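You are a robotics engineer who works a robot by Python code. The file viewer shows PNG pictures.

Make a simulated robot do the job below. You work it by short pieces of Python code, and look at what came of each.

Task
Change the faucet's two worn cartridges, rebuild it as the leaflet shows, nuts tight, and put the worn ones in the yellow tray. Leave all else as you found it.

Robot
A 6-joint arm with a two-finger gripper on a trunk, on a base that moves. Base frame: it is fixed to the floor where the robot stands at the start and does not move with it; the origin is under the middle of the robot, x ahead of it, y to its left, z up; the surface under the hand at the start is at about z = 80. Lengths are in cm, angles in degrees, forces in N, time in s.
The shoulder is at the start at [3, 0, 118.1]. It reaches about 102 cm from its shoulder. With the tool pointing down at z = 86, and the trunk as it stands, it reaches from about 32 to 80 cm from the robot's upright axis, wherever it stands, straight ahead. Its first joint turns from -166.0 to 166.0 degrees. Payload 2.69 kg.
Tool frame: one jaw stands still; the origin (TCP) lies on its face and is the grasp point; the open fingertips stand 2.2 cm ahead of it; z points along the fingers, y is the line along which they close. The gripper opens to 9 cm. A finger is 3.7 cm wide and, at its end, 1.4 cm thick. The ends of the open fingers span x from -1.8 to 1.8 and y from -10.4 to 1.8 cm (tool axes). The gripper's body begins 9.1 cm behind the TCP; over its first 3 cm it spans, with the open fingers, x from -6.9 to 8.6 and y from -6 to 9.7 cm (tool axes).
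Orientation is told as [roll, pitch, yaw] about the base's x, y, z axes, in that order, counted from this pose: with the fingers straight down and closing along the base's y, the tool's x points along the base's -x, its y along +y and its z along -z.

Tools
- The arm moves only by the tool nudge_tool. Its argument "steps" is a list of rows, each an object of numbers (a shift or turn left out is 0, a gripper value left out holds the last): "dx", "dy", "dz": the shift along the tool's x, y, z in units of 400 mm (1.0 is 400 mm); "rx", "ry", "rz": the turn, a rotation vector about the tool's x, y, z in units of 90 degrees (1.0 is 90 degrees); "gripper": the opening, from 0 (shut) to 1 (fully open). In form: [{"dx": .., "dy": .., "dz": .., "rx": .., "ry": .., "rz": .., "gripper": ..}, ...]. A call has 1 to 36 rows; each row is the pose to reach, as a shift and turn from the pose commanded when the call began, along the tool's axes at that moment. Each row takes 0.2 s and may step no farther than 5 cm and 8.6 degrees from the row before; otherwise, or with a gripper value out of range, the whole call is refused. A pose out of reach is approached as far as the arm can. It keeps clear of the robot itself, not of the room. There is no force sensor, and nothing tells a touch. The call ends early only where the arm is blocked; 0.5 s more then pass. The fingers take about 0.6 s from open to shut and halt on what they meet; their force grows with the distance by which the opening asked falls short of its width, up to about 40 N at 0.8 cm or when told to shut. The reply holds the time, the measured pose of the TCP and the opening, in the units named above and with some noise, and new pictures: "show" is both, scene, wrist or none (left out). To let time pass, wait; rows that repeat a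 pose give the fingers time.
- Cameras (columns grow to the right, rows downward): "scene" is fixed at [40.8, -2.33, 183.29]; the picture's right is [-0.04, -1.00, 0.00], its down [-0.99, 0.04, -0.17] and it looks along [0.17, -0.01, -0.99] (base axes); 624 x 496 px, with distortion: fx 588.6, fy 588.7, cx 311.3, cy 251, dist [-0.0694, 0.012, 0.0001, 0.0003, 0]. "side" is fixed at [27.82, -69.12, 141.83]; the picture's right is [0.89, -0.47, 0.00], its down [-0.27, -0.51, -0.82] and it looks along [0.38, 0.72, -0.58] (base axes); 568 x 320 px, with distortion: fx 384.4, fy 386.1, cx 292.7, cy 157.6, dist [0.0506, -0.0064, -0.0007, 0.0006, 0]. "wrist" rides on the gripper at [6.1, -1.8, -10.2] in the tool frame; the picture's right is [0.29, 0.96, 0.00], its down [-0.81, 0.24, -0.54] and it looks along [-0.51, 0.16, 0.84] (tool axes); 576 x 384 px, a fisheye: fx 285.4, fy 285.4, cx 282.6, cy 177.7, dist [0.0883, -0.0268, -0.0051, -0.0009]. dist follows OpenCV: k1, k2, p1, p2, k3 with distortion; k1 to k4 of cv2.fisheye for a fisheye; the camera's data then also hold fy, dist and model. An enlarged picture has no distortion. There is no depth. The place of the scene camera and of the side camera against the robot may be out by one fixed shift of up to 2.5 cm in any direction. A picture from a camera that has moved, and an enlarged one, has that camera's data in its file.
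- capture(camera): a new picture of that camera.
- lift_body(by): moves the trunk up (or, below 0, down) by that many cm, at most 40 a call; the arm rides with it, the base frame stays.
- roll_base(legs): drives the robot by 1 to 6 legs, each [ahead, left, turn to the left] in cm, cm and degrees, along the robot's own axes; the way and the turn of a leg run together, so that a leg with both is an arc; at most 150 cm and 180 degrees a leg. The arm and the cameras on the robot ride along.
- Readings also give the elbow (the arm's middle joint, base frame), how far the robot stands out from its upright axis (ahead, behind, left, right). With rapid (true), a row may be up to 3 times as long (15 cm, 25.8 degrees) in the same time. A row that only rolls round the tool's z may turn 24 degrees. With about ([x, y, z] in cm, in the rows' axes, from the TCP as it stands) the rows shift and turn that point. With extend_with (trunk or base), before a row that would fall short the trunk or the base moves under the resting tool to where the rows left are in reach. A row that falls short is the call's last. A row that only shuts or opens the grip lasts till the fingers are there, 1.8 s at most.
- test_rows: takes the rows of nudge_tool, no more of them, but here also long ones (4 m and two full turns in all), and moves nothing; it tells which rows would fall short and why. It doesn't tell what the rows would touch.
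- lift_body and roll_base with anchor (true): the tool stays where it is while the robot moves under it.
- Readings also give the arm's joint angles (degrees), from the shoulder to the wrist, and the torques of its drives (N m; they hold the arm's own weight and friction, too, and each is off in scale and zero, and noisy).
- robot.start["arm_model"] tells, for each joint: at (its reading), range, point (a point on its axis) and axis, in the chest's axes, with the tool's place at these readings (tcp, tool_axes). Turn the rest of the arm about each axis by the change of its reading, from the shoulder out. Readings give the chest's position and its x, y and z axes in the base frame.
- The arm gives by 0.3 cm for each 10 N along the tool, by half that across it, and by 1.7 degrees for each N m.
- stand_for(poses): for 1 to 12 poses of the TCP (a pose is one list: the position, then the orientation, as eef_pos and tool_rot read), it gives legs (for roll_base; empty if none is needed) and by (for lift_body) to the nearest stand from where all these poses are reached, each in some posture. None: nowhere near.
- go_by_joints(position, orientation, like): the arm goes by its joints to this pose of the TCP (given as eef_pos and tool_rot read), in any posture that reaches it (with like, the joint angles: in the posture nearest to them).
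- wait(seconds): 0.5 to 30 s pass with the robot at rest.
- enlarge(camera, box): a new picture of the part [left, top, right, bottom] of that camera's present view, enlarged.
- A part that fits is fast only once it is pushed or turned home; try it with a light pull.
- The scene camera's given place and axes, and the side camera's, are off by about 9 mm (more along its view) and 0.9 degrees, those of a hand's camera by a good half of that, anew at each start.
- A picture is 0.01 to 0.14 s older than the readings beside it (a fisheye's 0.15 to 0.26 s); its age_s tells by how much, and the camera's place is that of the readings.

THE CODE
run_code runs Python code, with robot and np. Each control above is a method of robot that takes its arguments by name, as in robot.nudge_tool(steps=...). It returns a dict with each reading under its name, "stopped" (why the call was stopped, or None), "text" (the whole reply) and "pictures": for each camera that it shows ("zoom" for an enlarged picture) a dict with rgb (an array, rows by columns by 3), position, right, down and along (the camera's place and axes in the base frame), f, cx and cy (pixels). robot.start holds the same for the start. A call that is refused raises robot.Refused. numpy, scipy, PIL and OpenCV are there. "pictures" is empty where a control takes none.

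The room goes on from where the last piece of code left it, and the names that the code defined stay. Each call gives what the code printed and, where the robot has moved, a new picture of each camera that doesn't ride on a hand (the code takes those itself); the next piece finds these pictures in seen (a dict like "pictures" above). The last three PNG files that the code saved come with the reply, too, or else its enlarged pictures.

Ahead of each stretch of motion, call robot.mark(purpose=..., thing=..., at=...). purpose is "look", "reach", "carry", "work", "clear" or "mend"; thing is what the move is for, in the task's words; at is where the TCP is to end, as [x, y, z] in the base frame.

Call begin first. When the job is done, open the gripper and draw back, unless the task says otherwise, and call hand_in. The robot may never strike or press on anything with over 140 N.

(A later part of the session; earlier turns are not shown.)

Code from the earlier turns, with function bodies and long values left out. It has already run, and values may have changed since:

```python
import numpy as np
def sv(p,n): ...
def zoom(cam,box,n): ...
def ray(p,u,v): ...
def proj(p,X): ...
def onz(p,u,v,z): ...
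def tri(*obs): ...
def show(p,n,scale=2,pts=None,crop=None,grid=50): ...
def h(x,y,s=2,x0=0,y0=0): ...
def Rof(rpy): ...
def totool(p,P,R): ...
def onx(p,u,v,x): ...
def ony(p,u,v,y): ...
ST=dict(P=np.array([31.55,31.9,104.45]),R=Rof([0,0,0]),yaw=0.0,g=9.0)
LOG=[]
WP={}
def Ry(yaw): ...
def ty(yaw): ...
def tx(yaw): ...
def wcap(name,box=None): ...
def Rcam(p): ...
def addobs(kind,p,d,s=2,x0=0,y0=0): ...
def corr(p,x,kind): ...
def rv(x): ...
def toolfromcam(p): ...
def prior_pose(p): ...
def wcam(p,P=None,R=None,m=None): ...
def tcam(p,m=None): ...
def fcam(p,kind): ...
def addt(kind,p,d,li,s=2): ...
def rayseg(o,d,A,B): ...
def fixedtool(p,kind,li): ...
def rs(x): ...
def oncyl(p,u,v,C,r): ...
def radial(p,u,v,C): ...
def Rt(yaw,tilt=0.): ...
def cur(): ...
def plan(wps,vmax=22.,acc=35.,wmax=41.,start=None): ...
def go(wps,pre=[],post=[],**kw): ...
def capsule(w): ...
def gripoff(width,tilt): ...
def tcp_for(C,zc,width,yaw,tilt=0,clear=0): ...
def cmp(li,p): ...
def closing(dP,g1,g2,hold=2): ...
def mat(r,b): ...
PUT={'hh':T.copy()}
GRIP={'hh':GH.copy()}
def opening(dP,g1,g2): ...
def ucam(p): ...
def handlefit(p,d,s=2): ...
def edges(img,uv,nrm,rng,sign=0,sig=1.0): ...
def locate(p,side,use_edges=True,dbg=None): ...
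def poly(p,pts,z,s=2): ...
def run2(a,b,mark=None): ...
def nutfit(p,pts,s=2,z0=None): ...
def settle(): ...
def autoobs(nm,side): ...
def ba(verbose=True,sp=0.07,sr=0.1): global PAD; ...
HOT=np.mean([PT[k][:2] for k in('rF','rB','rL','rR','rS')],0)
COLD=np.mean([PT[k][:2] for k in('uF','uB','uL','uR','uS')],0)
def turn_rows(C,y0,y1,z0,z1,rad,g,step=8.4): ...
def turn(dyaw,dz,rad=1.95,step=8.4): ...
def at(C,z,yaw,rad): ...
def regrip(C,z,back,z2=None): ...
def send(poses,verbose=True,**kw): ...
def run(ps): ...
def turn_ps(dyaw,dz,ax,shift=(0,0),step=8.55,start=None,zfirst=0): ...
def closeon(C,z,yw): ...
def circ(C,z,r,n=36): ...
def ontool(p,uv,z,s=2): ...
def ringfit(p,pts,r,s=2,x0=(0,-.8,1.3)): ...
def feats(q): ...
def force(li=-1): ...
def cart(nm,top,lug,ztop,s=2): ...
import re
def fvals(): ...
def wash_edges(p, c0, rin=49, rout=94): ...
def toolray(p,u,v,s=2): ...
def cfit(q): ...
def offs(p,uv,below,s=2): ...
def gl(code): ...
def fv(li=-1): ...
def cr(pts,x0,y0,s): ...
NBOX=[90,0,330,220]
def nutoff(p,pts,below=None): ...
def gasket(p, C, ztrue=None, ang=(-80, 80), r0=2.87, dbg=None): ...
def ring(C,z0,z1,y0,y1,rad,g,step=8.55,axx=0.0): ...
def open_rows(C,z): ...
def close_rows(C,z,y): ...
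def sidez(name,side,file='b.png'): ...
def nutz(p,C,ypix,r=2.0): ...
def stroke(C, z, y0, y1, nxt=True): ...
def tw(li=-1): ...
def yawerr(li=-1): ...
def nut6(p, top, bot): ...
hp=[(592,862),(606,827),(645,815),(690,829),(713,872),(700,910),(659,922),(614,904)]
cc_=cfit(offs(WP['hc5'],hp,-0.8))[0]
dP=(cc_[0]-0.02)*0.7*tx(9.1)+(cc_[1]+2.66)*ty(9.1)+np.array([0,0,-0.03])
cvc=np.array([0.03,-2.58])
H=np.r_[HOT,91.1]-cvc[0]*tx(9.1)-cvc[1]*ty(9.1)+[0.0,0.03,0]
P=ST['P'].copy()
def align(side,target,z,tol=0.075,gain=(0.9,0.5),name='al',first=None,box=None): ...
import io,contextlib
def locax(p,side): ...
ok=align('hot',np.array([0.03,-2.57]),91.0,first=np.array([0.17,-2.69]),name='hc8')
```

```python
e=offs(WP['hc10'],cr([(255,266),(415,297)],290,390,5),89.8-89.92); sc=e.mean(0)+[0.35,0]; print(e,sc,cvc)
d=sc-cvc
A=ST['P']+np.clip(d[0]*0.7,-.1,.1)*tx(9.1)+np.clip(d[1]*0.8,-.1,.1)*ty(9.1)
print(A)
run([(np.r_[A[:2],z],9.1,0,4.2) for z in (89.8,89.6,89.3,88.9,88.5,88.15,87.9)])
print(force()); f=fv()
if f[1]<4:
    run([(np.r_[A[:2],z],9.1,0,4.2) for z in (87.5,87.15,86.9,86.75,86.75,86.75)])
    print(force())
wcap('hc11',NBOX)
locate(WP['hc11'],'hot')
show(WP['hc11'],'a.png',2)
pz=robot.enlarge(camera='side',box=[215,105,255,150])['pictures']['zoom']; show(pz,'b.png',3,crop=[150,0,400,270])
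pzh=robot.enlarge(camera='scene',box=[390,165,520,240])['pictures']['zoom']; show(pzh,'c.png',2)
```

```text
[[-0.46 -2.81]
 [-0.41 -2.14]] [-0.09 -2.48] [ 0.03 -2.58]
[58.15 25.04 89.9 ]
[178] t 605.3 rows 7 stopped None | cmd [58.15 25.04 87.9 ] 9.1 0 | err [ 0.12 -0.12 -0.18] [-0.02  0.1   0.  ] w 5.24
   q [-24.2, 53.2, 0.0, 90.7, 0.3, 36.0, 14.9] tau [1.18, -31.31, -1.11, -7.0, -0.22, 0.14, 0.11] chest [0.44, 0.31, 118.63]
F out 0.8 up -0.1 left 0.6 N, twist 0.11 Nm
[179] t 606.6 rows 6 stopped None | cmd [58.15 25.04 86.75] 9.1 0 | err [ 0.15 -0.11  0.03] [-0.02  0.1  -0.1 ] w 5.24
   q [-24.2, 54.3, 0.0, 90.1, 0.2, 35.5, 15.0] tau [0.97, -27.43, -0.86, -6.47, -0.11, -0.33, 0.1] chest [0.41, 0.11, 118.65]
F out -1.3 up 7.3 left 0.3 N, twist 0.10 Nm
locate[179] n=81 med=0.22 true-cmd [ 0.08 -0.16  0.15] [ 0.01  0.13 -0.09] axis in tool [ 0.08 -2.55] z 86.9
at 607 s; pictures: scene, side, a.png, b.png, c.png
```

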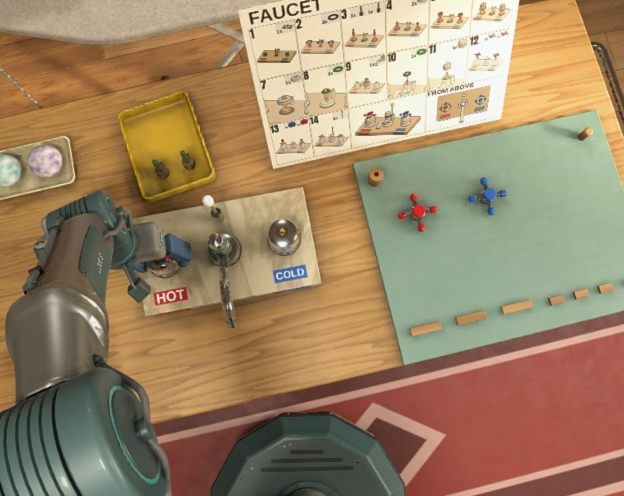

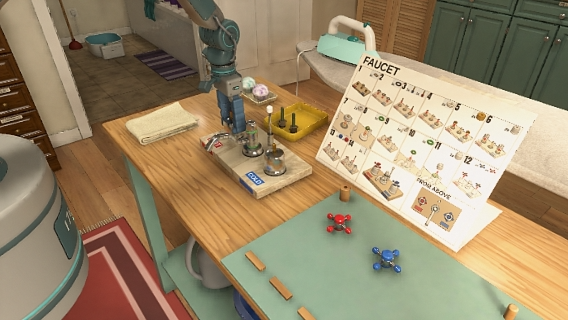

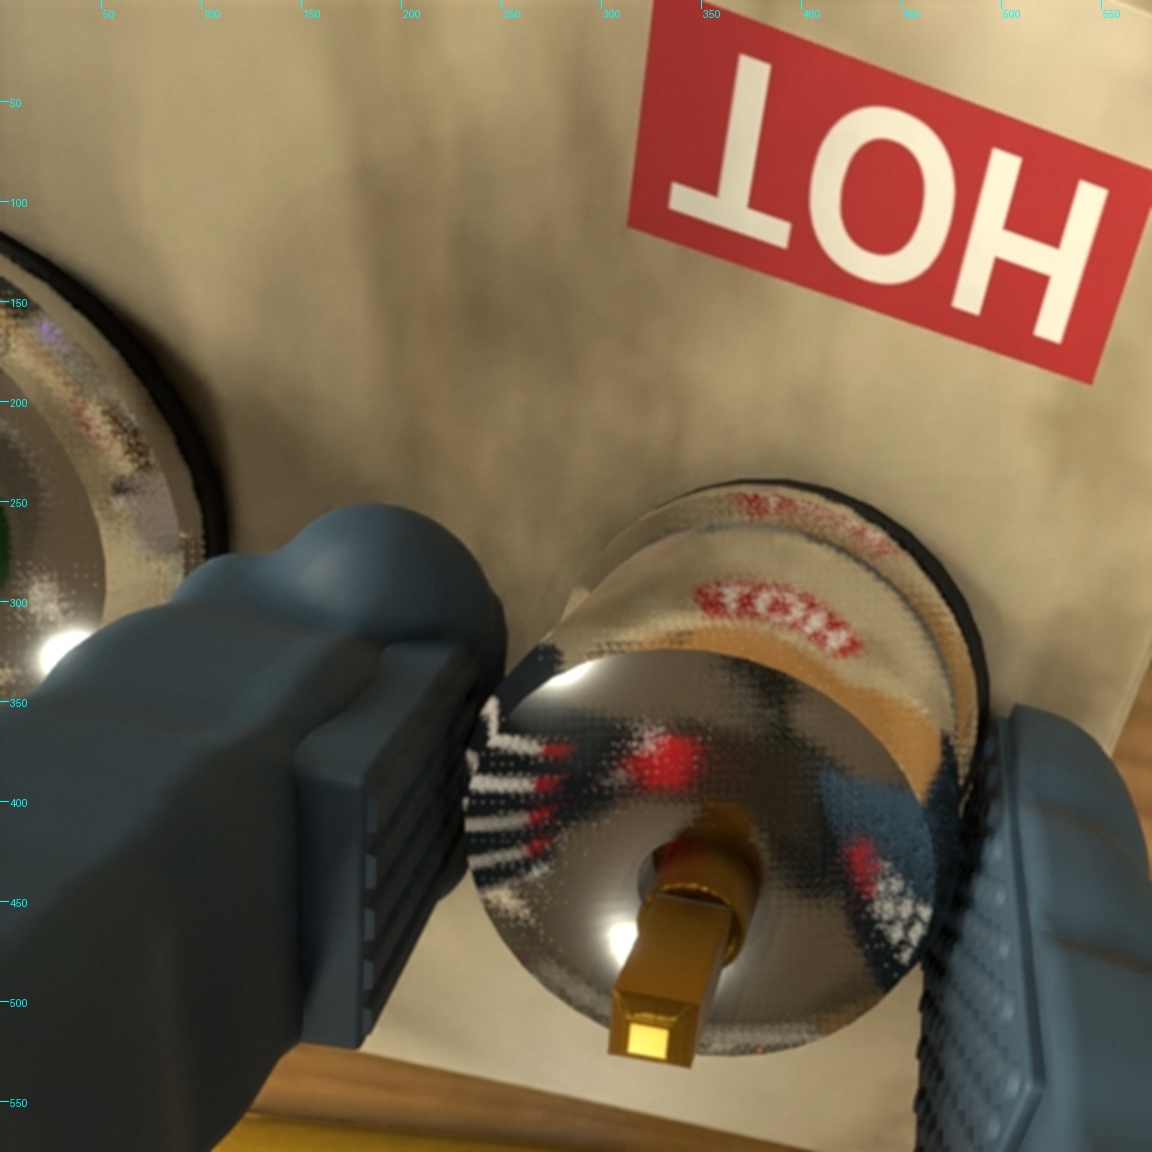

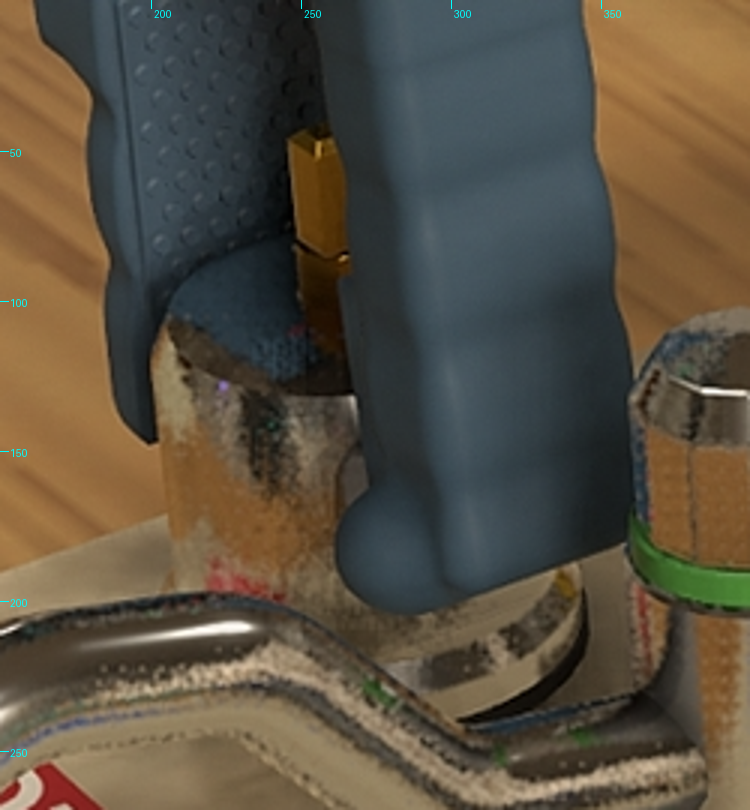

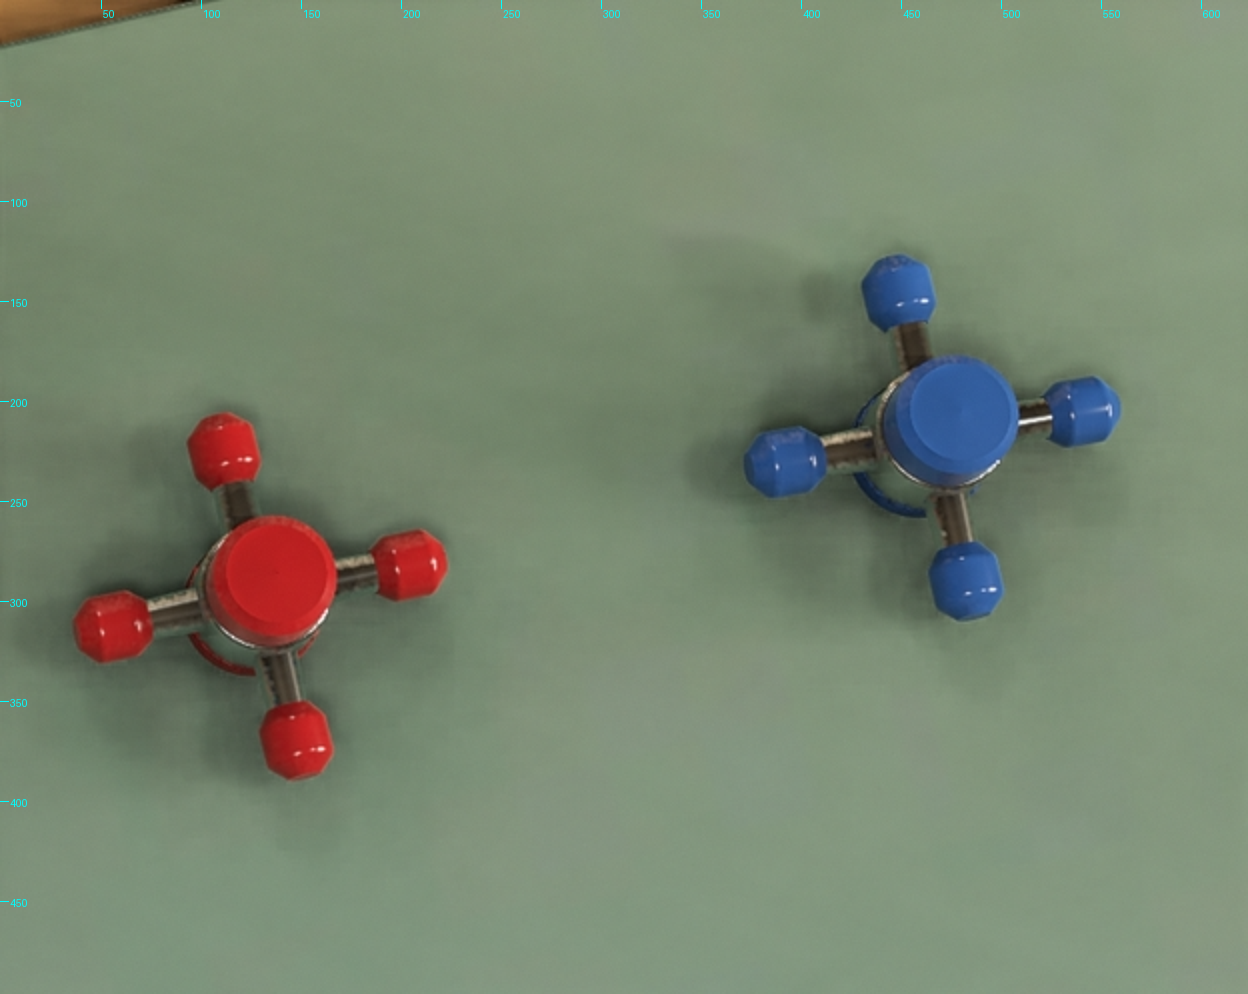

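```python
c=fcam(pzh,'scene')
KN={'hh':[(224,451),(409,565),(297,740),(113,626)],'ch':[(899,293),(1083,411),(966,581),(785,461)]}
HD={};HA={}
for k_,v_ in KN.items():
    q=np.array([onz(c,u/2,v/2,81.9)[:2] for u,v in v_]); m=q.mean(0)
    ang=np.degrees(np.arctan2(*(q-m).T[::-1])); a_=np.degrees(np.angle(np.exp(4j*np.radians(ang)).mean()))/4
    HD[k_]=m;HA[k_]=a_
    print(k_,m,np.linalg.norm(q-m,axis=1),a_, 'pred',(PUT[k_]+0.02*tx(9.1)-3.15*ty(9.1))[:2])
# stems
for nm,pts_,zt in (('hc11',[(608,1054),(691,1068)],86.9),('cc11',[(594,1056),(678,1078)],86.8)):
    e=offs(WP[nm],pts_,zt-89.92); dd=e[1]-e[0]
    print(nm,e,e.mean(0)+[0.35,0],'len',np.linalg.norm(dd),'angle vs hand',np.degrees(np.arctan2(dd[0],dd[1])))
for nm,pts_,zt in (('hc2',[(587,1060),(669,1080)],86.91),('cc2',[(604,1069),(684,1088)],86.92)):
    e=offs(WP[nm],pts_,zt-89.92); dd=e[1]-e[0]
    print(nm,e,e.mean(0)+[0.35,0],'len',np.linalg.norm(dd),'angle vs hand',np.degrees(np.arctan2(dd[0],dd[1])))
for i in range(0,10):
    L=LOG[i]; print(i,np.round(L['P'],2),round(L['yaw'],1),L['tilt'],L['g'],L['r']['width'],force(i))
for nm in ('h2z','h3z','h4z','m1z','m2z','m3z','c1z','c2z','c3z'): print(nm,WP[nm]['li'],WP[nm]['cx'])
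show(WP['h3z'],'a.png',2); show(WP['c2z'],'b.png',2); show(WP['h4z'],'c.png',2)
```

```text
hh [ 66.07 -20.61] [2.75 2.75 2.74 2.74] 10.612408017872006 pred [ 66.06 -20.53]
ch [ 68.74 -32.96] [2.74 2.78 2.74 2.75] 8.389234996314817 pred [ 68.63 -32.77]
hc11 [[-0.35 -2.82]
 [-0.3  -2.14]] [ 0.02 -2.48] len 0.6807543484126606 angle vs hand 4.650093083755002
cc11 [[-0.32 -2.91]
 [-0.35 -2.22]] [ 0.02 -2.56] len 0.6911269637863853 angle vs hand -2.363882365349893
hc2 [[-0.48 -2.97]
 [-0.49 -2.29]] [-0.14 -2.63] len 0.6834338024571608 angle vs hand -1.094466588518219
cc2 [[-0.54 -2.83]
 [-0.55 -2.16]] [-0.2  -2.49] len 0.6721195532808925 angle vs hand -0.6702072277580942
Traceback (most recent call last):
  File "code152", line 17, in <module>
    L=LOG[i]; print(i,np.round(L['P'],2),round(L['yaw'],1),L['tilt'],L['g'],L['r']['width'],force(i))
                                                           ~^^^^^^^^
KeyError: 'tilt'
at 607 s; pictures: none, as the robot has not moved
```

```python
for i in range(0,10):
    L=LOG[i]; print(i,np.round(L['P'],2),L.get('yaw'),L.get('tilt'),L.get('g'),L['r'].get('width'),L['r'].get('joint torques'))
for nm in ('h2z','h3z','h4z','m1z','m2z','m3z','c1z','c2z','c3z'): print(nm,WP[nm].get('li'),WP[nm]['cx'],WP[nm]['f'])
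show(WP['h3z'],'a.png',2); show(WP['c2z'],'b.png',2); show(WP['h4z'],'c.png',2)
print(tx(9.1),ty(9.1))
```

```text
0 [56.42 26.26 99.5 ] 8.6 None 8.0 8.02 [0.91, -29.86, -0.8, -7.95, 0.09, -0.21, -0.04]
1 [57.97 25.72 91.12] 9.1 7.0 8.0 8.02 [1.05, -31.4, -0.84, -7.32, 0.14, -0.21, -0.01]
2 [58.02 25.43 91.12] 9.1 7.0 5.7 6.59 [0.93, -31.67, -0.85, -7.49, 0.16, -0.21, -0.09]
3 [58.02 25.43 94.12] 9.1 7.0 5.7 6.59 [0.74, -30.46, -0.96, -8.36, 0.1, -0.07, 0.06]
4 [ 65.59 -17.42  84.44] 9.1 7.0 5.7 6.59 [0.83, -35.53, -1.08, -7.84, 0.15, -0.08, 0.03]
5 [ 65.59 -17.42  83.19] 9.1 7.0 5.7 6.59 [0.67, -34.24, -1.0, -7.1, 0.27, -0.01, -0.16]
6 [ 65.53 -17.07  87.19] 9.1 7.0 8.0 8.02 [0.99, -33.47, -0.72, -8.28, 0.09, -0.02, 0.01]
7 [61.28  5.75 91.12] 9.1 7.0 8.0 8.02 [0.62, -31.44, -1.14, -7.06, 0.22, -0.07, -0.04]
8 [61.12  5.29 91.12] 9.1 7.0 5.7 6.58 [2.5, -29.97, -0.93, -6.84, -0.47, -0.22, 0.06]
9 [ 68.15 -29.65  83.19] 9.1 7.0 5.7 6.58 [0.39, -34.95, -0.87, -7.82, 0.35, -0.24, -0.09]
h2z 1 475.2 540.1
h3z 2 475.2 540.1
h4z 3 475.2 540.1
m1z 4 398.7 367.0
m2z 5 475.2 540.1
m3z 6 475.2 540.1
c1z 7 475.2 540.1
c2z 8 475.2 540.1
c3z 9 475.2 540.1
[-0.99 -0.16  0.  ] [-0.16  0.99  0.  ]
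at 607 s; pictures: a.png, b.png, c.png
```

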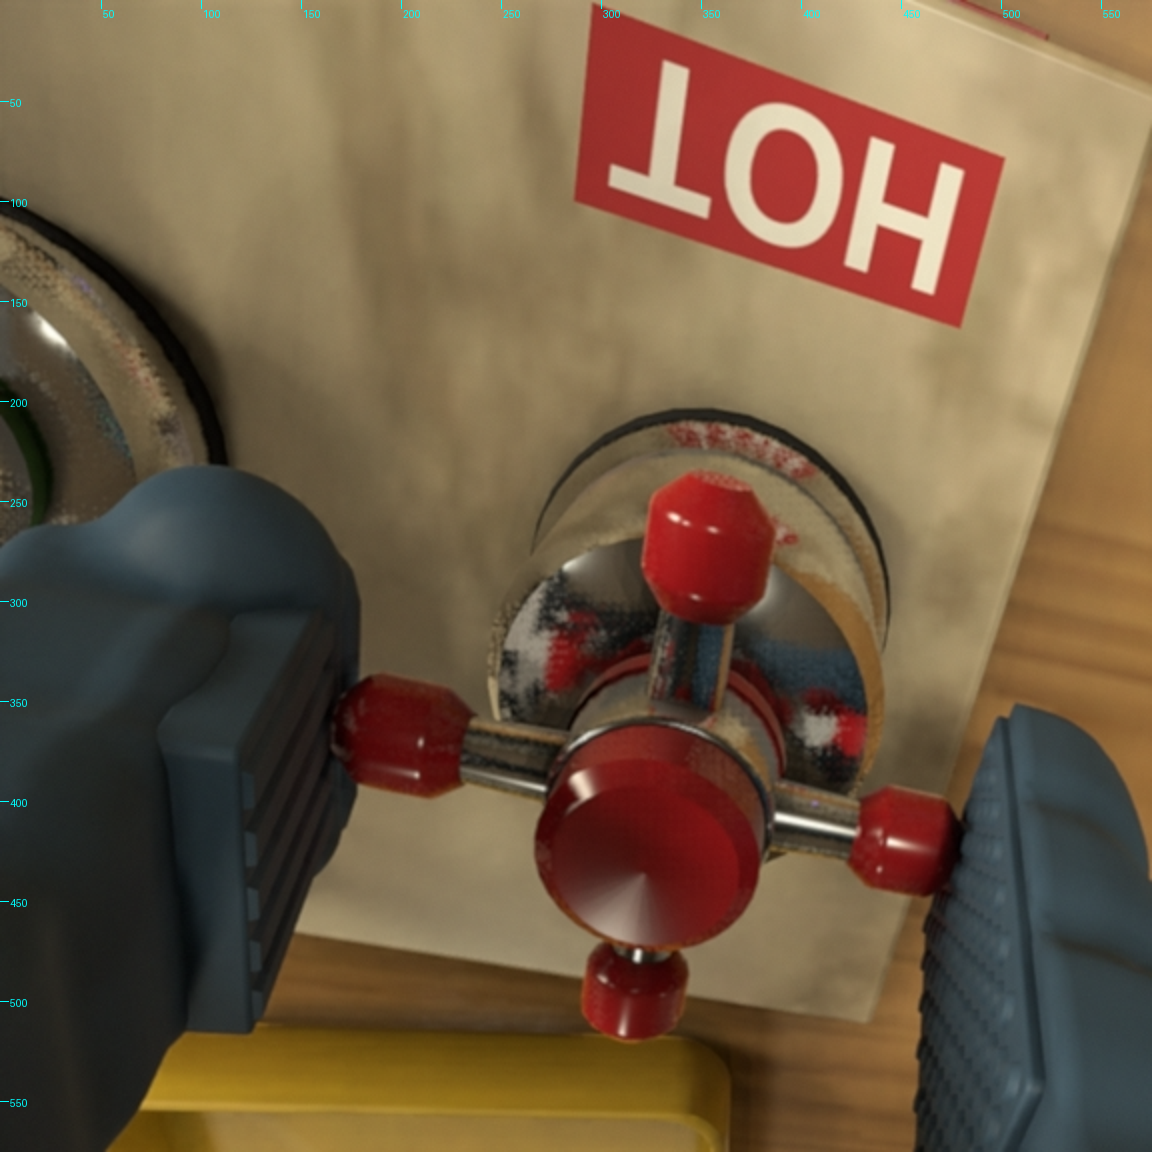

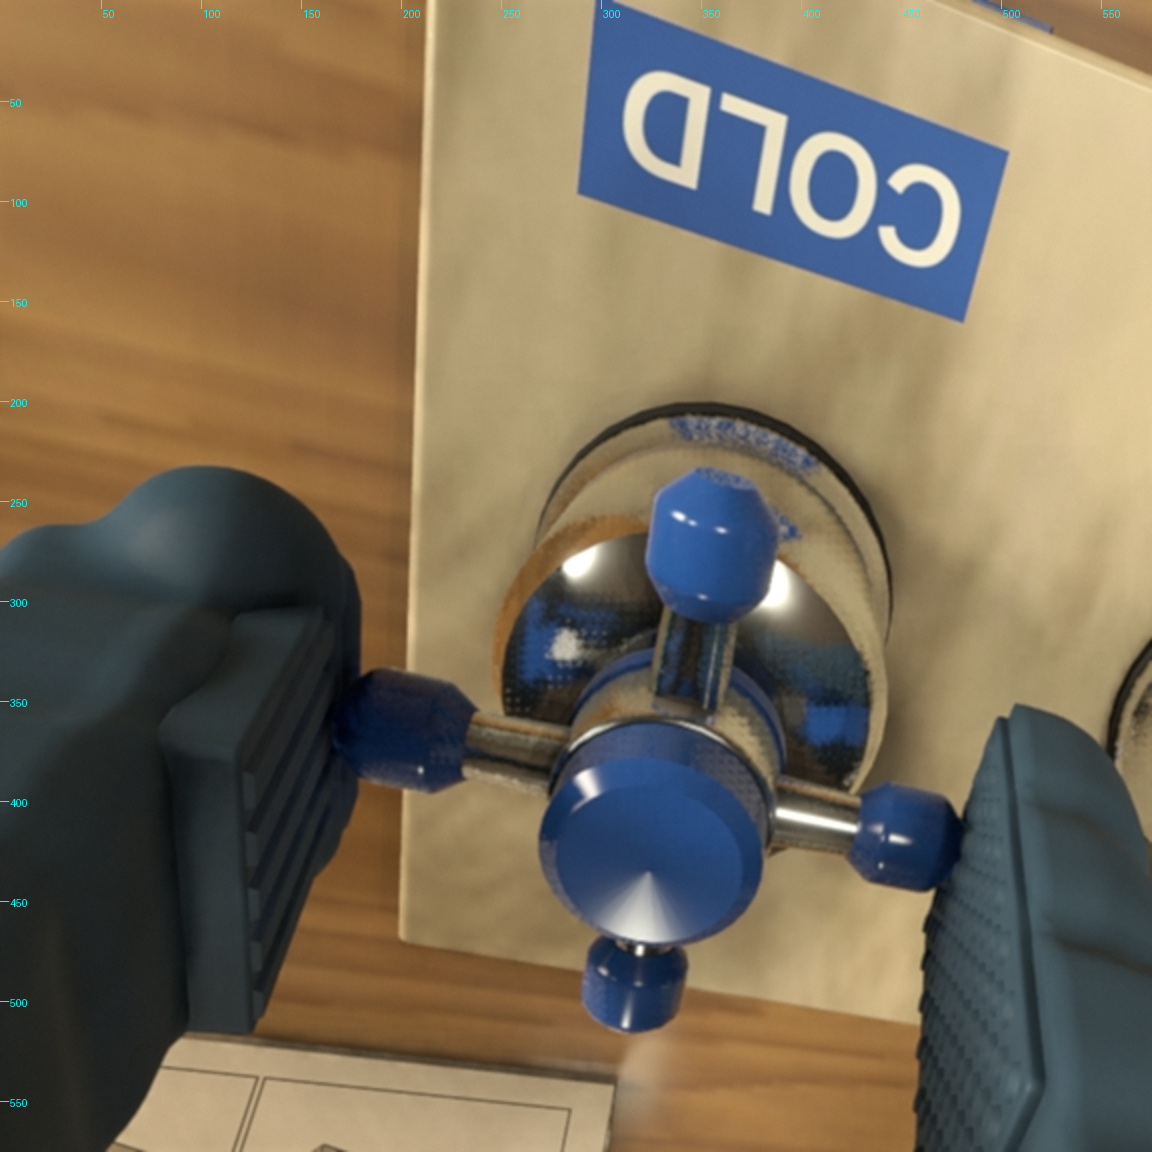

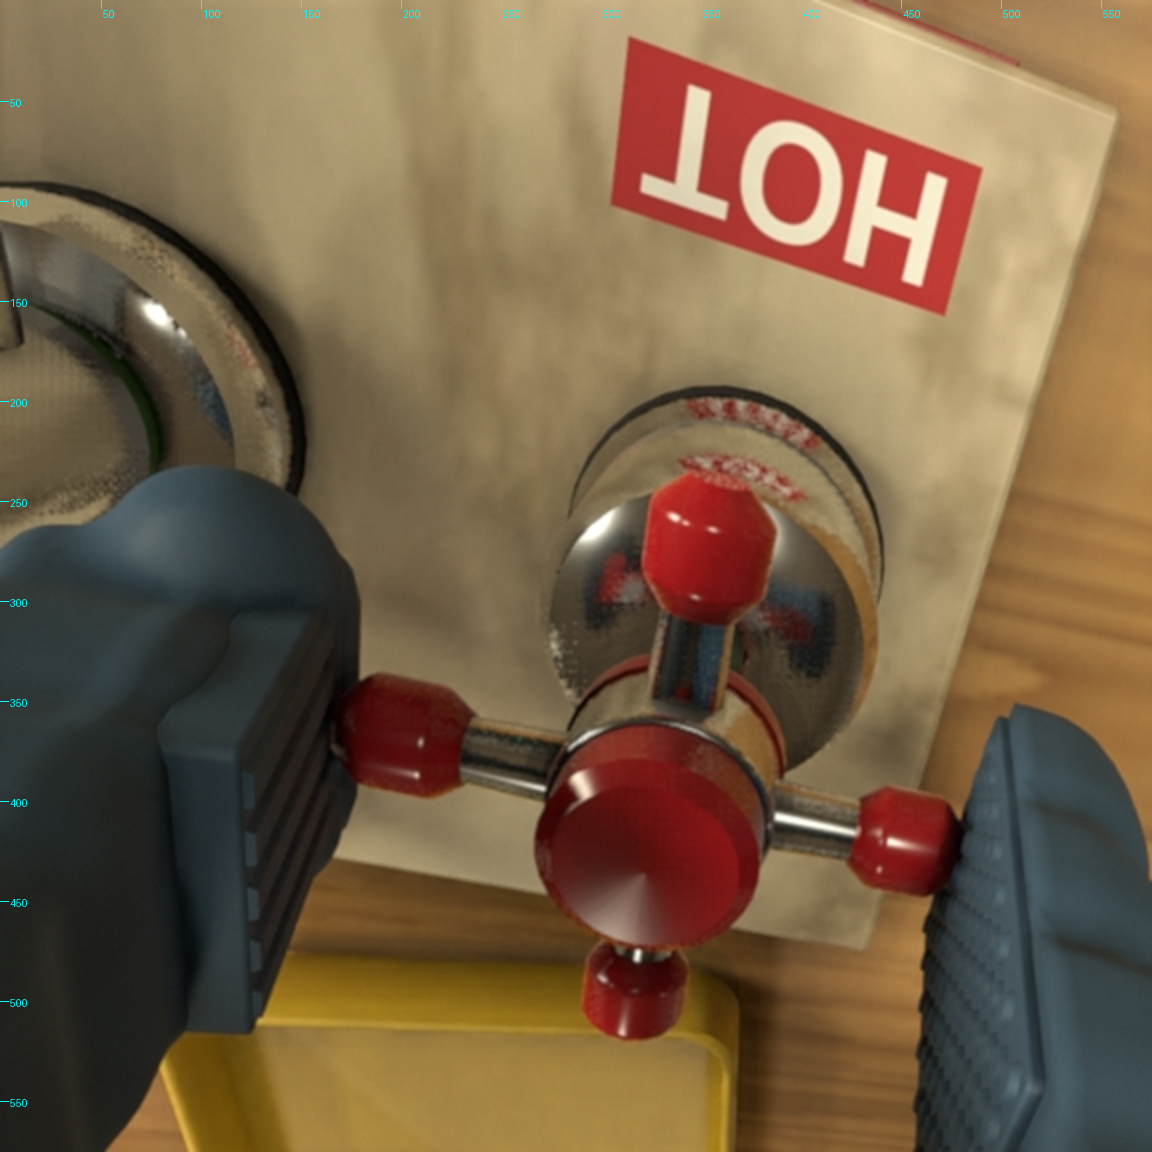

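```python
T=ST['P']+[-0.02,-0.03,0.13]
robot.mark(purpose='clear',thing='cover',at=[58.07,25.4,95.0])
o=[(T,9.1,0,4.2),(T,9.1,0,5.9),(T+0.2*ty(9.1)+[0,0,0.1],9.1,0,6.4),(T+0.42*ty(9.1)+[0,0,0.4],9.1,0,6.7)]
top=o[-1][0].copy(); top[2]=96.8
yh=10.6
G=np.r_[HD['hh'],83.32]+3.55*ty(yh)
ps=plan([dict(p=top,yaw=9.1,tilt=0,g=6.7,r=2.2),dict(p=np.r_[59.0,7.0,96.8],yaw=9.5,tilt=3,g=8.0,r=6),dict(p=np.r_[G[:2],92.0],yaw=yh,tilt=7,g=8.0,r=3.0),dict(p=np.r_[G[:2],86.0],yaw=yh,tilt=7,g=8.0,r=0.3),dict(p=G,yaw=yh,tilt=7,g=8.0,v=7)],start=o[-1])
for q in ps: print(np.round(q[0],2),round(q[1],1),round(q[2],1),q[3])
k=3
ps2=ps+[ps[-1]]*2
run2(o+ps2[:k],ps2[k:],dict(purpose='reach',thing='red handle',at=[float(x) for x in np.round(G,2)]))
print(force())
wcap('hh5',NBOX)
show(WP['hh5'],'a.png',2)
pzs=robot.enlarge(camera='scene',box=[146,246,168,264])['pictures']['zoom']; show(pzs,'b.png',2)
pzs2=robot.enlarge(camera='scene',box=[272,222,294,240])['pictures']['zoom']; show(pzs2,'c.png',2)
```

```text
[58.07 25.42 87.97] 9.1 0.0 6.7
[58.07 25.42 90.04] 9.1 0.0 6.7
[58.07 25.42 93.48] 9.1 0.0 6.7
[58.16 23.57 96.79] 9.1 0.3 8.0
[58.38 19.21 96.8 ] 9.2 1.0 8.0
[58.6  14.85 96.8 ] 9.3 1.7 8.0
[58.88 10.49 96.75] 9.4 2.4 8.0
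[59.45  6.18 96.42] 9.6 3.1 8.0
[60.35  1.96 95.79] 9.7 3.8 8.0
[61.44 -2.19 94.97] 9.9 4.5 8.0
[62.55 -6.33 94.15] 10.1 5.2 8.0
[ 63.65 -10.47  93.32] 10.3 5.9 8.0
[ 64.75 -14.61  92.49] 10.5 6.6 8.0
[ 65.41 -17.08  89.69] 10.6 7.0 8.0
[ 65.42 -17.12  86.95] 10.6 7.0 8.0
[ 65.42 -17.12  85.4 ] 10.6 7.0 8.0
[ 65.42 -17.12  84.01] 10.6 7.0 8.0
[ 65.42 -17.12  83.32] 10.6 7.0 8.0
[180] t 612.4 rows 24 stopped None | cmd [ 65.42 -17.12  83.32] 10.6 7.0 | err [-0.05 -0.07 -0.1 ] [-0.02  0.1   0.1 ] w 8.03
   q [17.7, 63.9, 0.0, 75.2, 8.9, 44.4, -35.0] tau [0.95, -35.07, -1.06, -7.6, 0.06, -0.09, 0.11] chest [0.49, -0.17, 118.52]
F out 0.1 up 0.0 left 0.2 N, twist 0.11 Nm
at 612 s; pictures: scene, side, a.png, b.png, c.png
```

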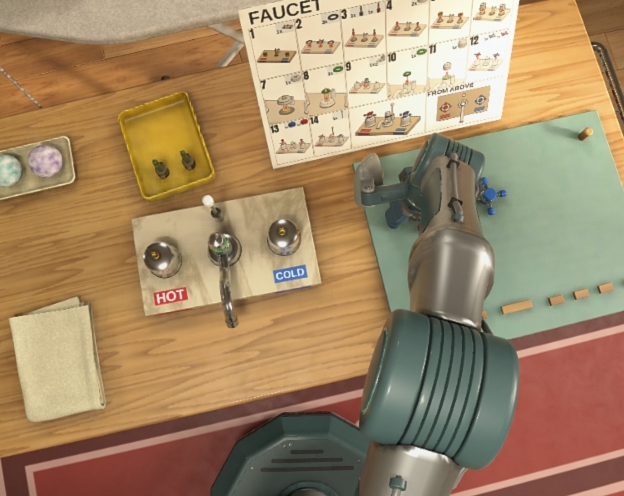

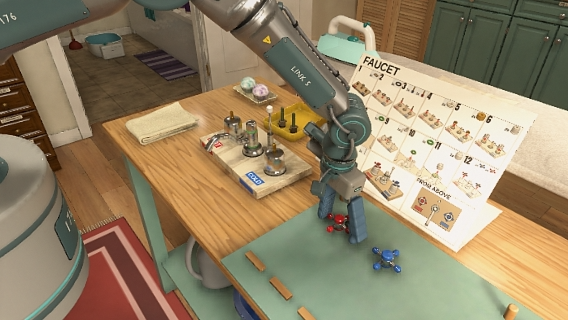

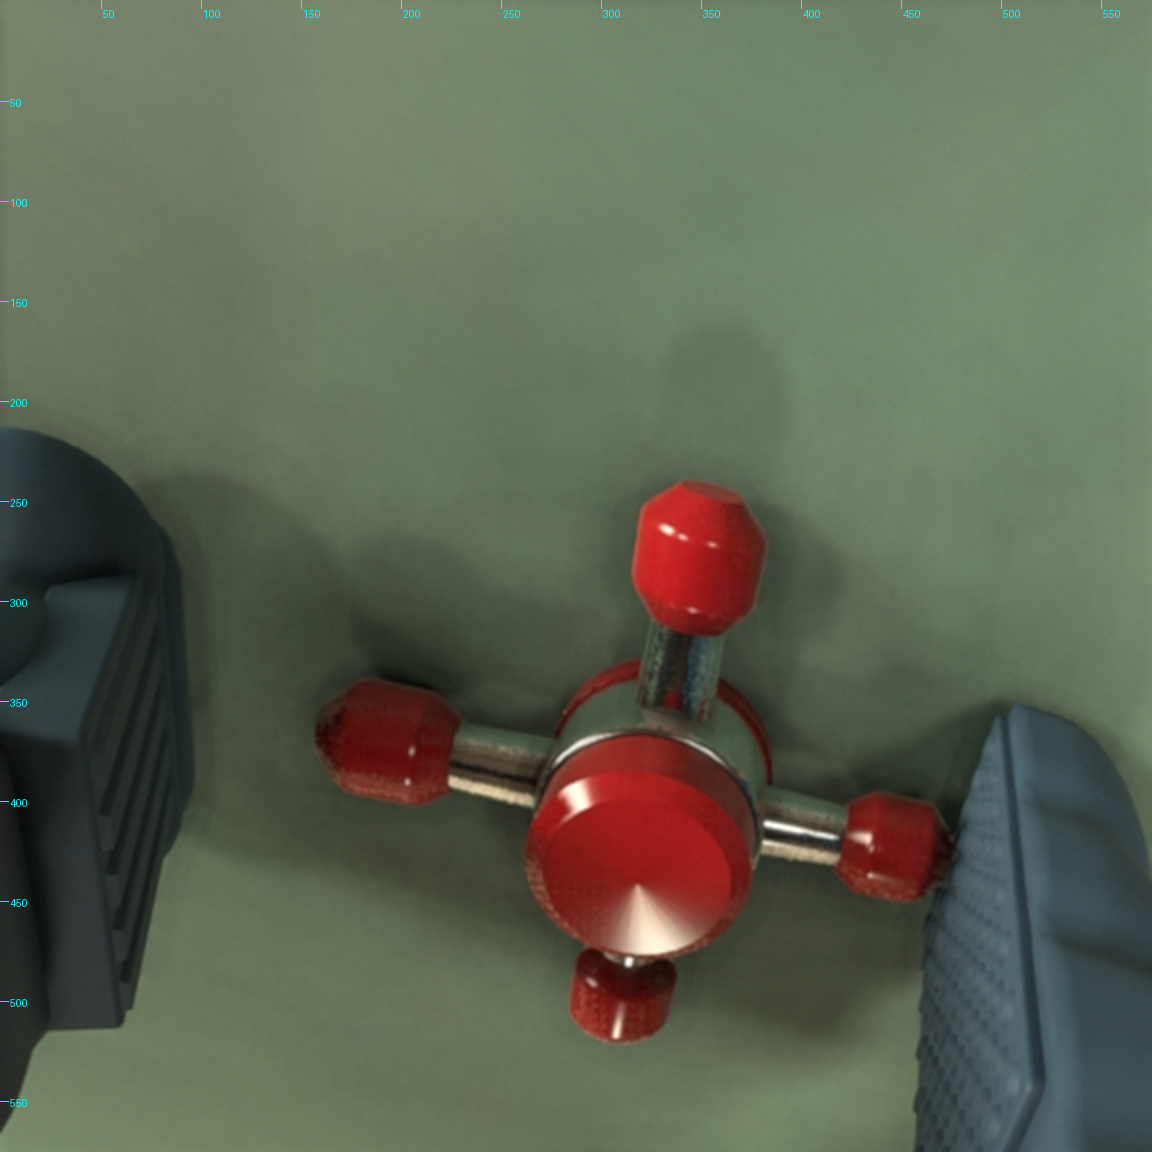

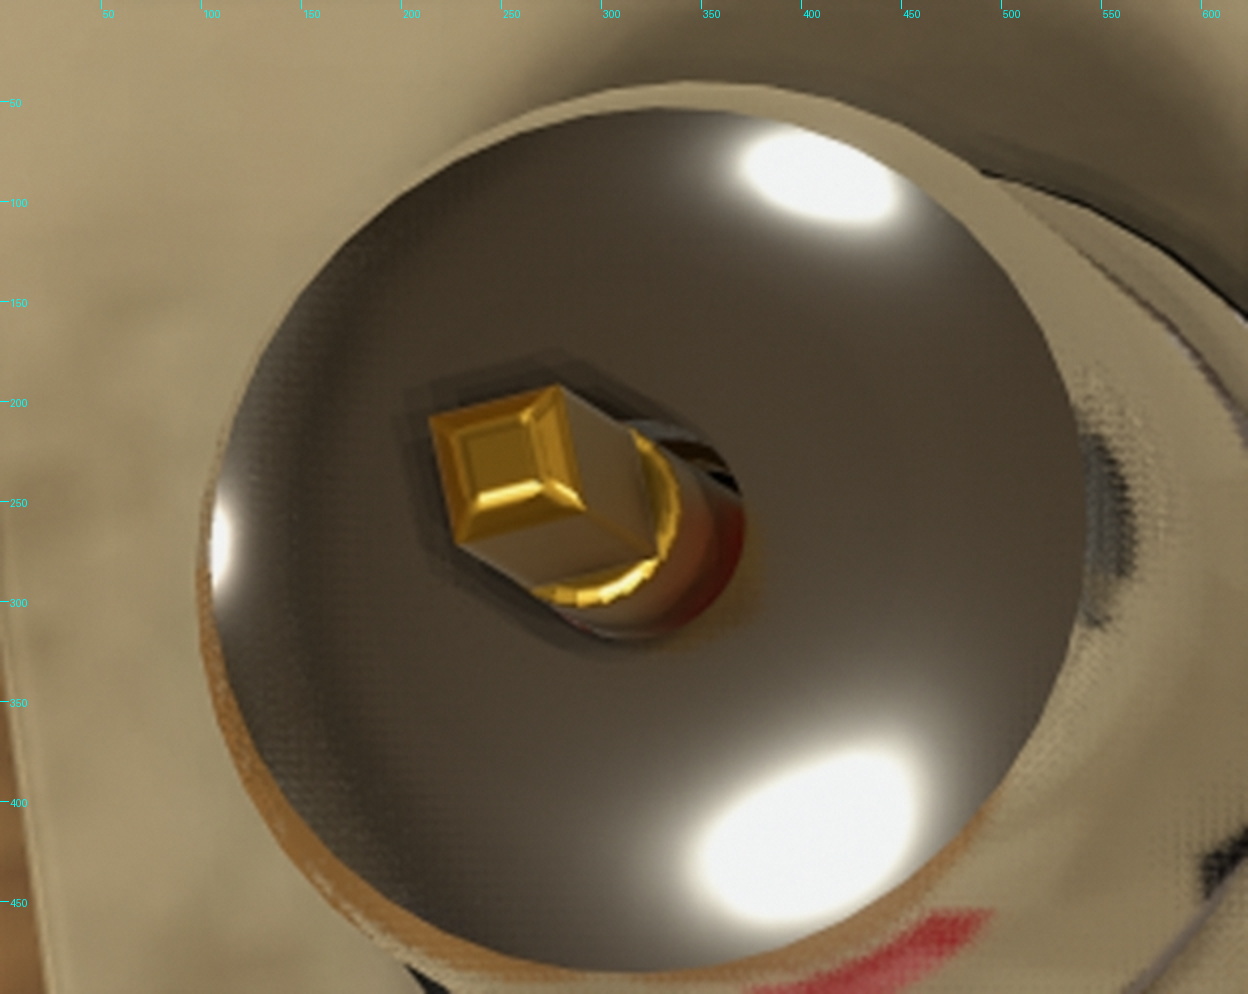

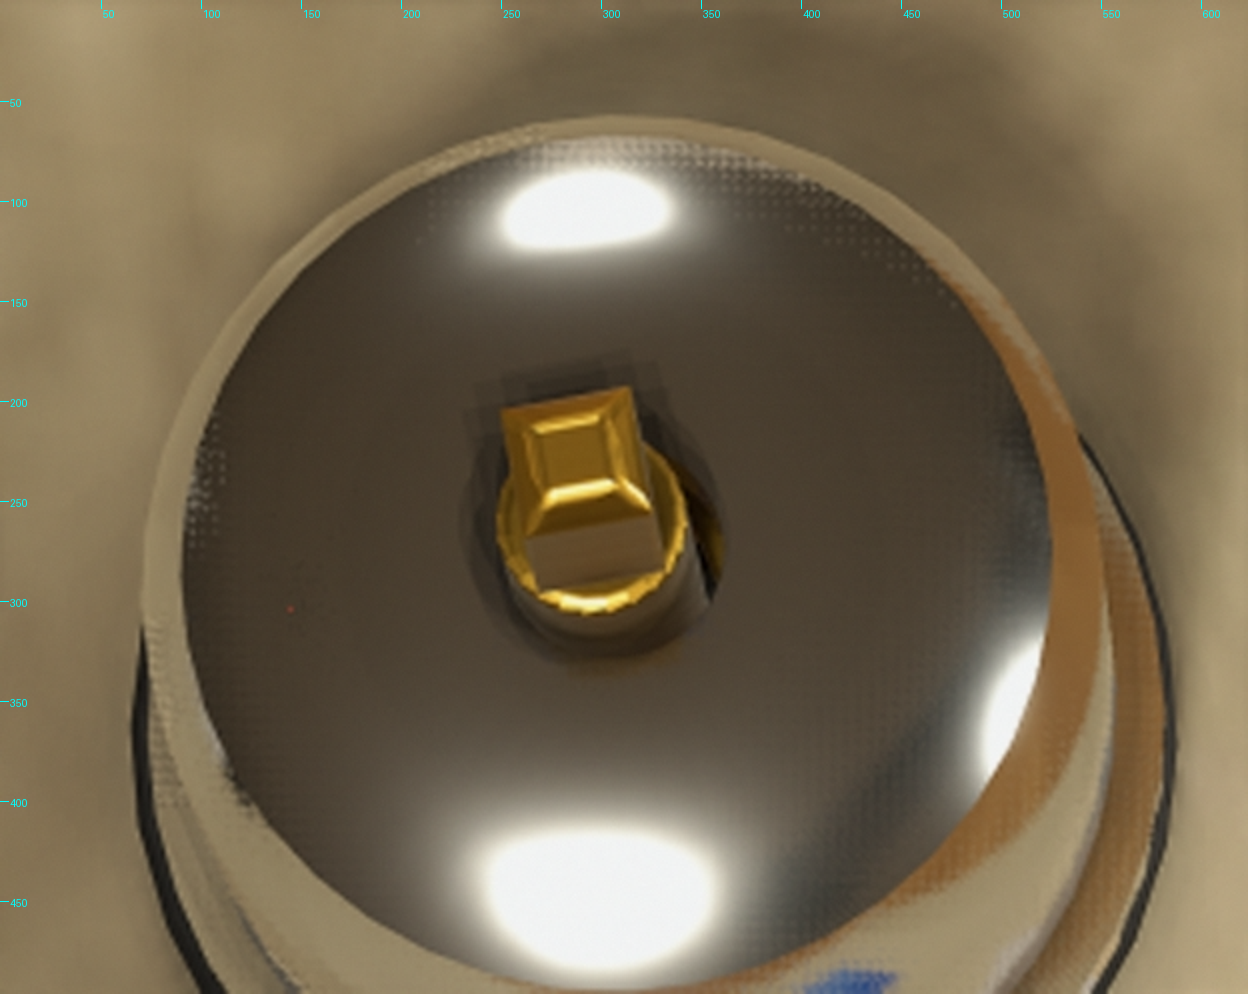

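```python
STM={}
for k_,p_,v_,C_ in (('hot',pzs,[(429,417),(559,385),(584,508),(458,543)],HOT),('cold',pzs2,[(500,409),(630,386),(652,512),(526,537)],COLD)):
    c=fcam(p_,'scene')
    q=np.array([onz(c,u/2,v/2,89.92)[:2] for u,v in v_]); m=q.mean(0)
    ang=np.degrees(np.arctan2(*(q-m).T[::-1]))-45; a_=np.degrees(np.angle(np.exp(4j*np.radians(ang)).mean()))/4
    STM[k_]=(m,a_); print(k_,m,m-C_,a_,np.linalg.norm(q-m,axis=1))
def hoff(p,kn,below=None):
    if below is None:
        rs=[np.linalg.norm(offs(p,kn,b)-offs(p,kn,b).mean(0),axis=1).mean() for b in (0.0,2.0)]
        below=2*(2.745-rs[0])/(rs[1]-rs[0])
    q=offs(p,kn,below); m=q.mean(0)
    ang=np.degrees(np.arctan2(*(q-m).T[::-1])); a_=-np.degrees(np.angle(np.exp(4j*np.radians(ang)).mean()))/4
    print('handle',m,'below',round(below,2),'yaw vs hand',round(a_,1),np.linalg.norm(q-m,axis=1))
    return m,below,a_
k3=[(708,548),(906,840),(635,990),(403,735)]
k5=[(700,558),(894,846),(622,995),(388,741)]
r3=hoff(WP['h3z'],k3,1.3); hoff(WP['h3z'],k3); hoff(WP['hh5'],k5)
r5=hoff(WP['hh5'],k5,1.3)
locate(WP['h3z'],'hot'); locate(WP['h4z'],'hot'); locate(WP['c2z'],'cold')
d=r5[0]-r3[0]
dP=d[0]*0.6*tx(yh)+(d[1]+0.04)*ty(yh)+np.array([0,0,-0.03]); print(dP)
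run(closing(dP,7.0,5.7))
GRIP['hh_b']=ST['P'].copy()
print(force())
wcap('hh6',NBOX)
show(WP['hh6'],'a.png',2)
```

```text
hot [58.53 22.38] [-0.02  0.03] 13.480779549337885 [0.48 0.47 0.46 0.47]
cold [61.87  2.31] [ 0.01 -0.  ] 9.55102988800919 [0.48 0.48 0.47 0.48]
handle [ 0.02 -3.14] below 1.3 yaw vs hand 0.5 [2.74 2.73 2.8  2.72]
handle [ 0.02 -3.14] below 1.29 yaw vs hand 0.5 [2.74 2.73 2.8  2.72]
handle [-0.07 -3.25] below 1.27 yaw vs hand 0.0 [2.73 2.72 2.79 2.74]
handle [-0.09 -3.25] below 1.3 yaw vs hand 0.0 [2.73 2.73 2.8  2.75]
locate[2] n=88 med=0.12 true-cmd [ 0.02  0.02 -0.1 ] [-0.24  0.19 -0.22] axis in tool [-0.01 -3.13] z 91.03
locate[3] n=88 med=0.09 true-cmd [-0.   -0.08 -0.26] [-0.17  0.23 -0.23] axis in tool [-0.05 -3.04] z 93.86
locate[8] n=88 med=0.13 true-cmd [ 0.26  0.1  -0.1 ] [-0.18 -0.2  -0.15] axis in tool [ 0.01 -3.12] z 91.03
[ 0.08 -0.06 -0.03]
[181] t 614.0 rows 5 stopped None | cmd [ 65.5  -17.18  83.29] 10.6 7.0 | err [ 0.04 -0.05 -0.06] [0.06 0.22 0.1 ] w 6.63
   q [17.7, 64.2, 0.0, 74.6, 8.8, 44.8, -34.9] tau [0.33, -34.64, -0.88, -7.42, 0.39, 0.0, -0.07] chest [0.48, -0.19, 118.52]
F out 0.5 up 0.5 left -0.7 N, twist -0.07 Nm
at 614 s; pictures: scene, side, a.png
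```

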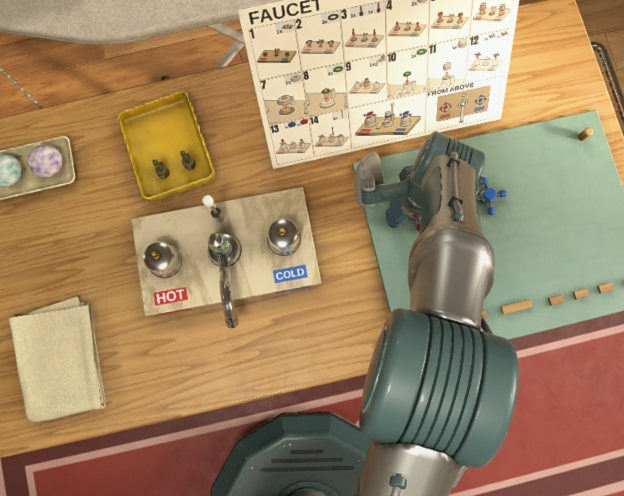

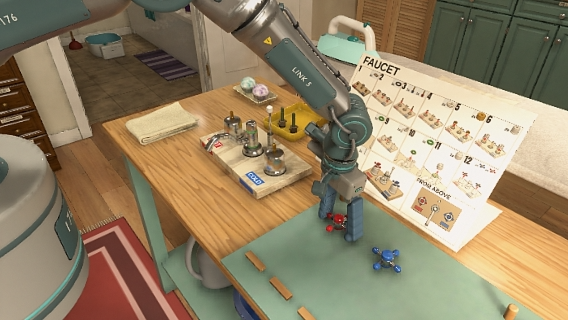

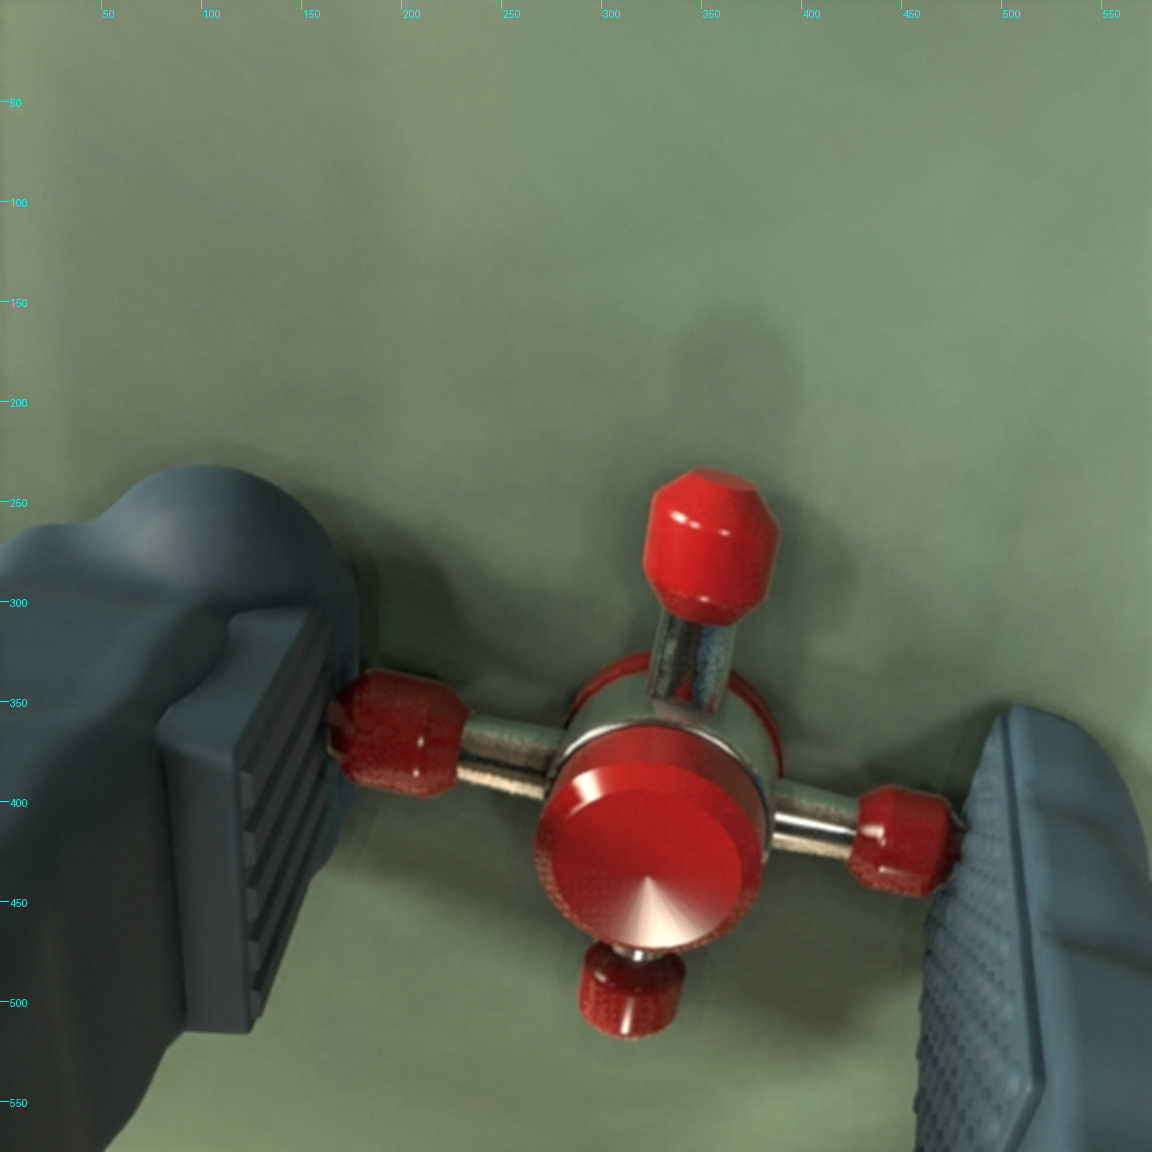

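```python
k6=[(711,547),(906,841),(632,990),(398,732)]
hc_,hb_,ha_=hoff(WP['hh6'],k6)
yh=13.8-ha_+0.2
H=np.r_[STM['hot'][0],93.05]-hc_[0]*tx(yh)-hc_[1]*ty(yh)+[-0.03,0.05,0]
print(H,yh)
P=ST['P'].copy()
robot.mark(purpose='carry',thing='red handle',at=[float(H[0]),float(H[1]),91.05])
go([dict(p=np.r_[P[:2],92.5],yaw=10.6,tilt=7,g=5.7,r=3.5),dict(p=np.r_[59.3,6.0,97.0],yaw=12.5,tilt=7,g=5.7,r=6.0),dict(p=np.r_[H[:2],97.0],yaw=yh,tilt=7,g=5.7,r=2.2),dict(p=H,yaw=yh,tilt=7,g=5.7,v=8)],post=[(H,yh,7,5.7)]*3)
print(force())
wcap('hh7',NBOX)
av=locax(WP['hh7'],'hot')
show(WP['hh7'],'a.png',2)
pz=robot.enlarge(camera='side',box=[215,98,255,136])['pictures']['zoom']; show(pz,'b.png',3,crop=[150,0,400,270])
```

```text
handle [ 0.07 -3.15] below 1.21 yaw vs hand -0.0 [2.73 2.73 2.79 2.73]
[57.81 25.51 93.05] 14.015979503998889
[182] t 618.9 rows 21 stopped None | cmd [57.81 25.51 93.05] 14.0 7 | err [-0.15 -0.17 -0.18] [-0.27  0.24 -0.12] w 6.63
   q [-22.2, 47.6, 0.0, 92.8, 10.8, 39.2, -0.1] tau [0.63, -31.51, -1.05, -7.78, 0.21, -0.11, 0.02] chest [0.4, 0.14, 118.65]
F out 0.1 up -1.2 left -0.3 N, twist 0.02 Nm
locate[182] n=88 med=0.13 true-cmd [-0.06  0.01 -0.16] [-0.27  0.24 -0.04] axis in tool [-0.02 -3.27] z 92.89
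at 619 s; pictures: scene, side, a.png, b.png
```

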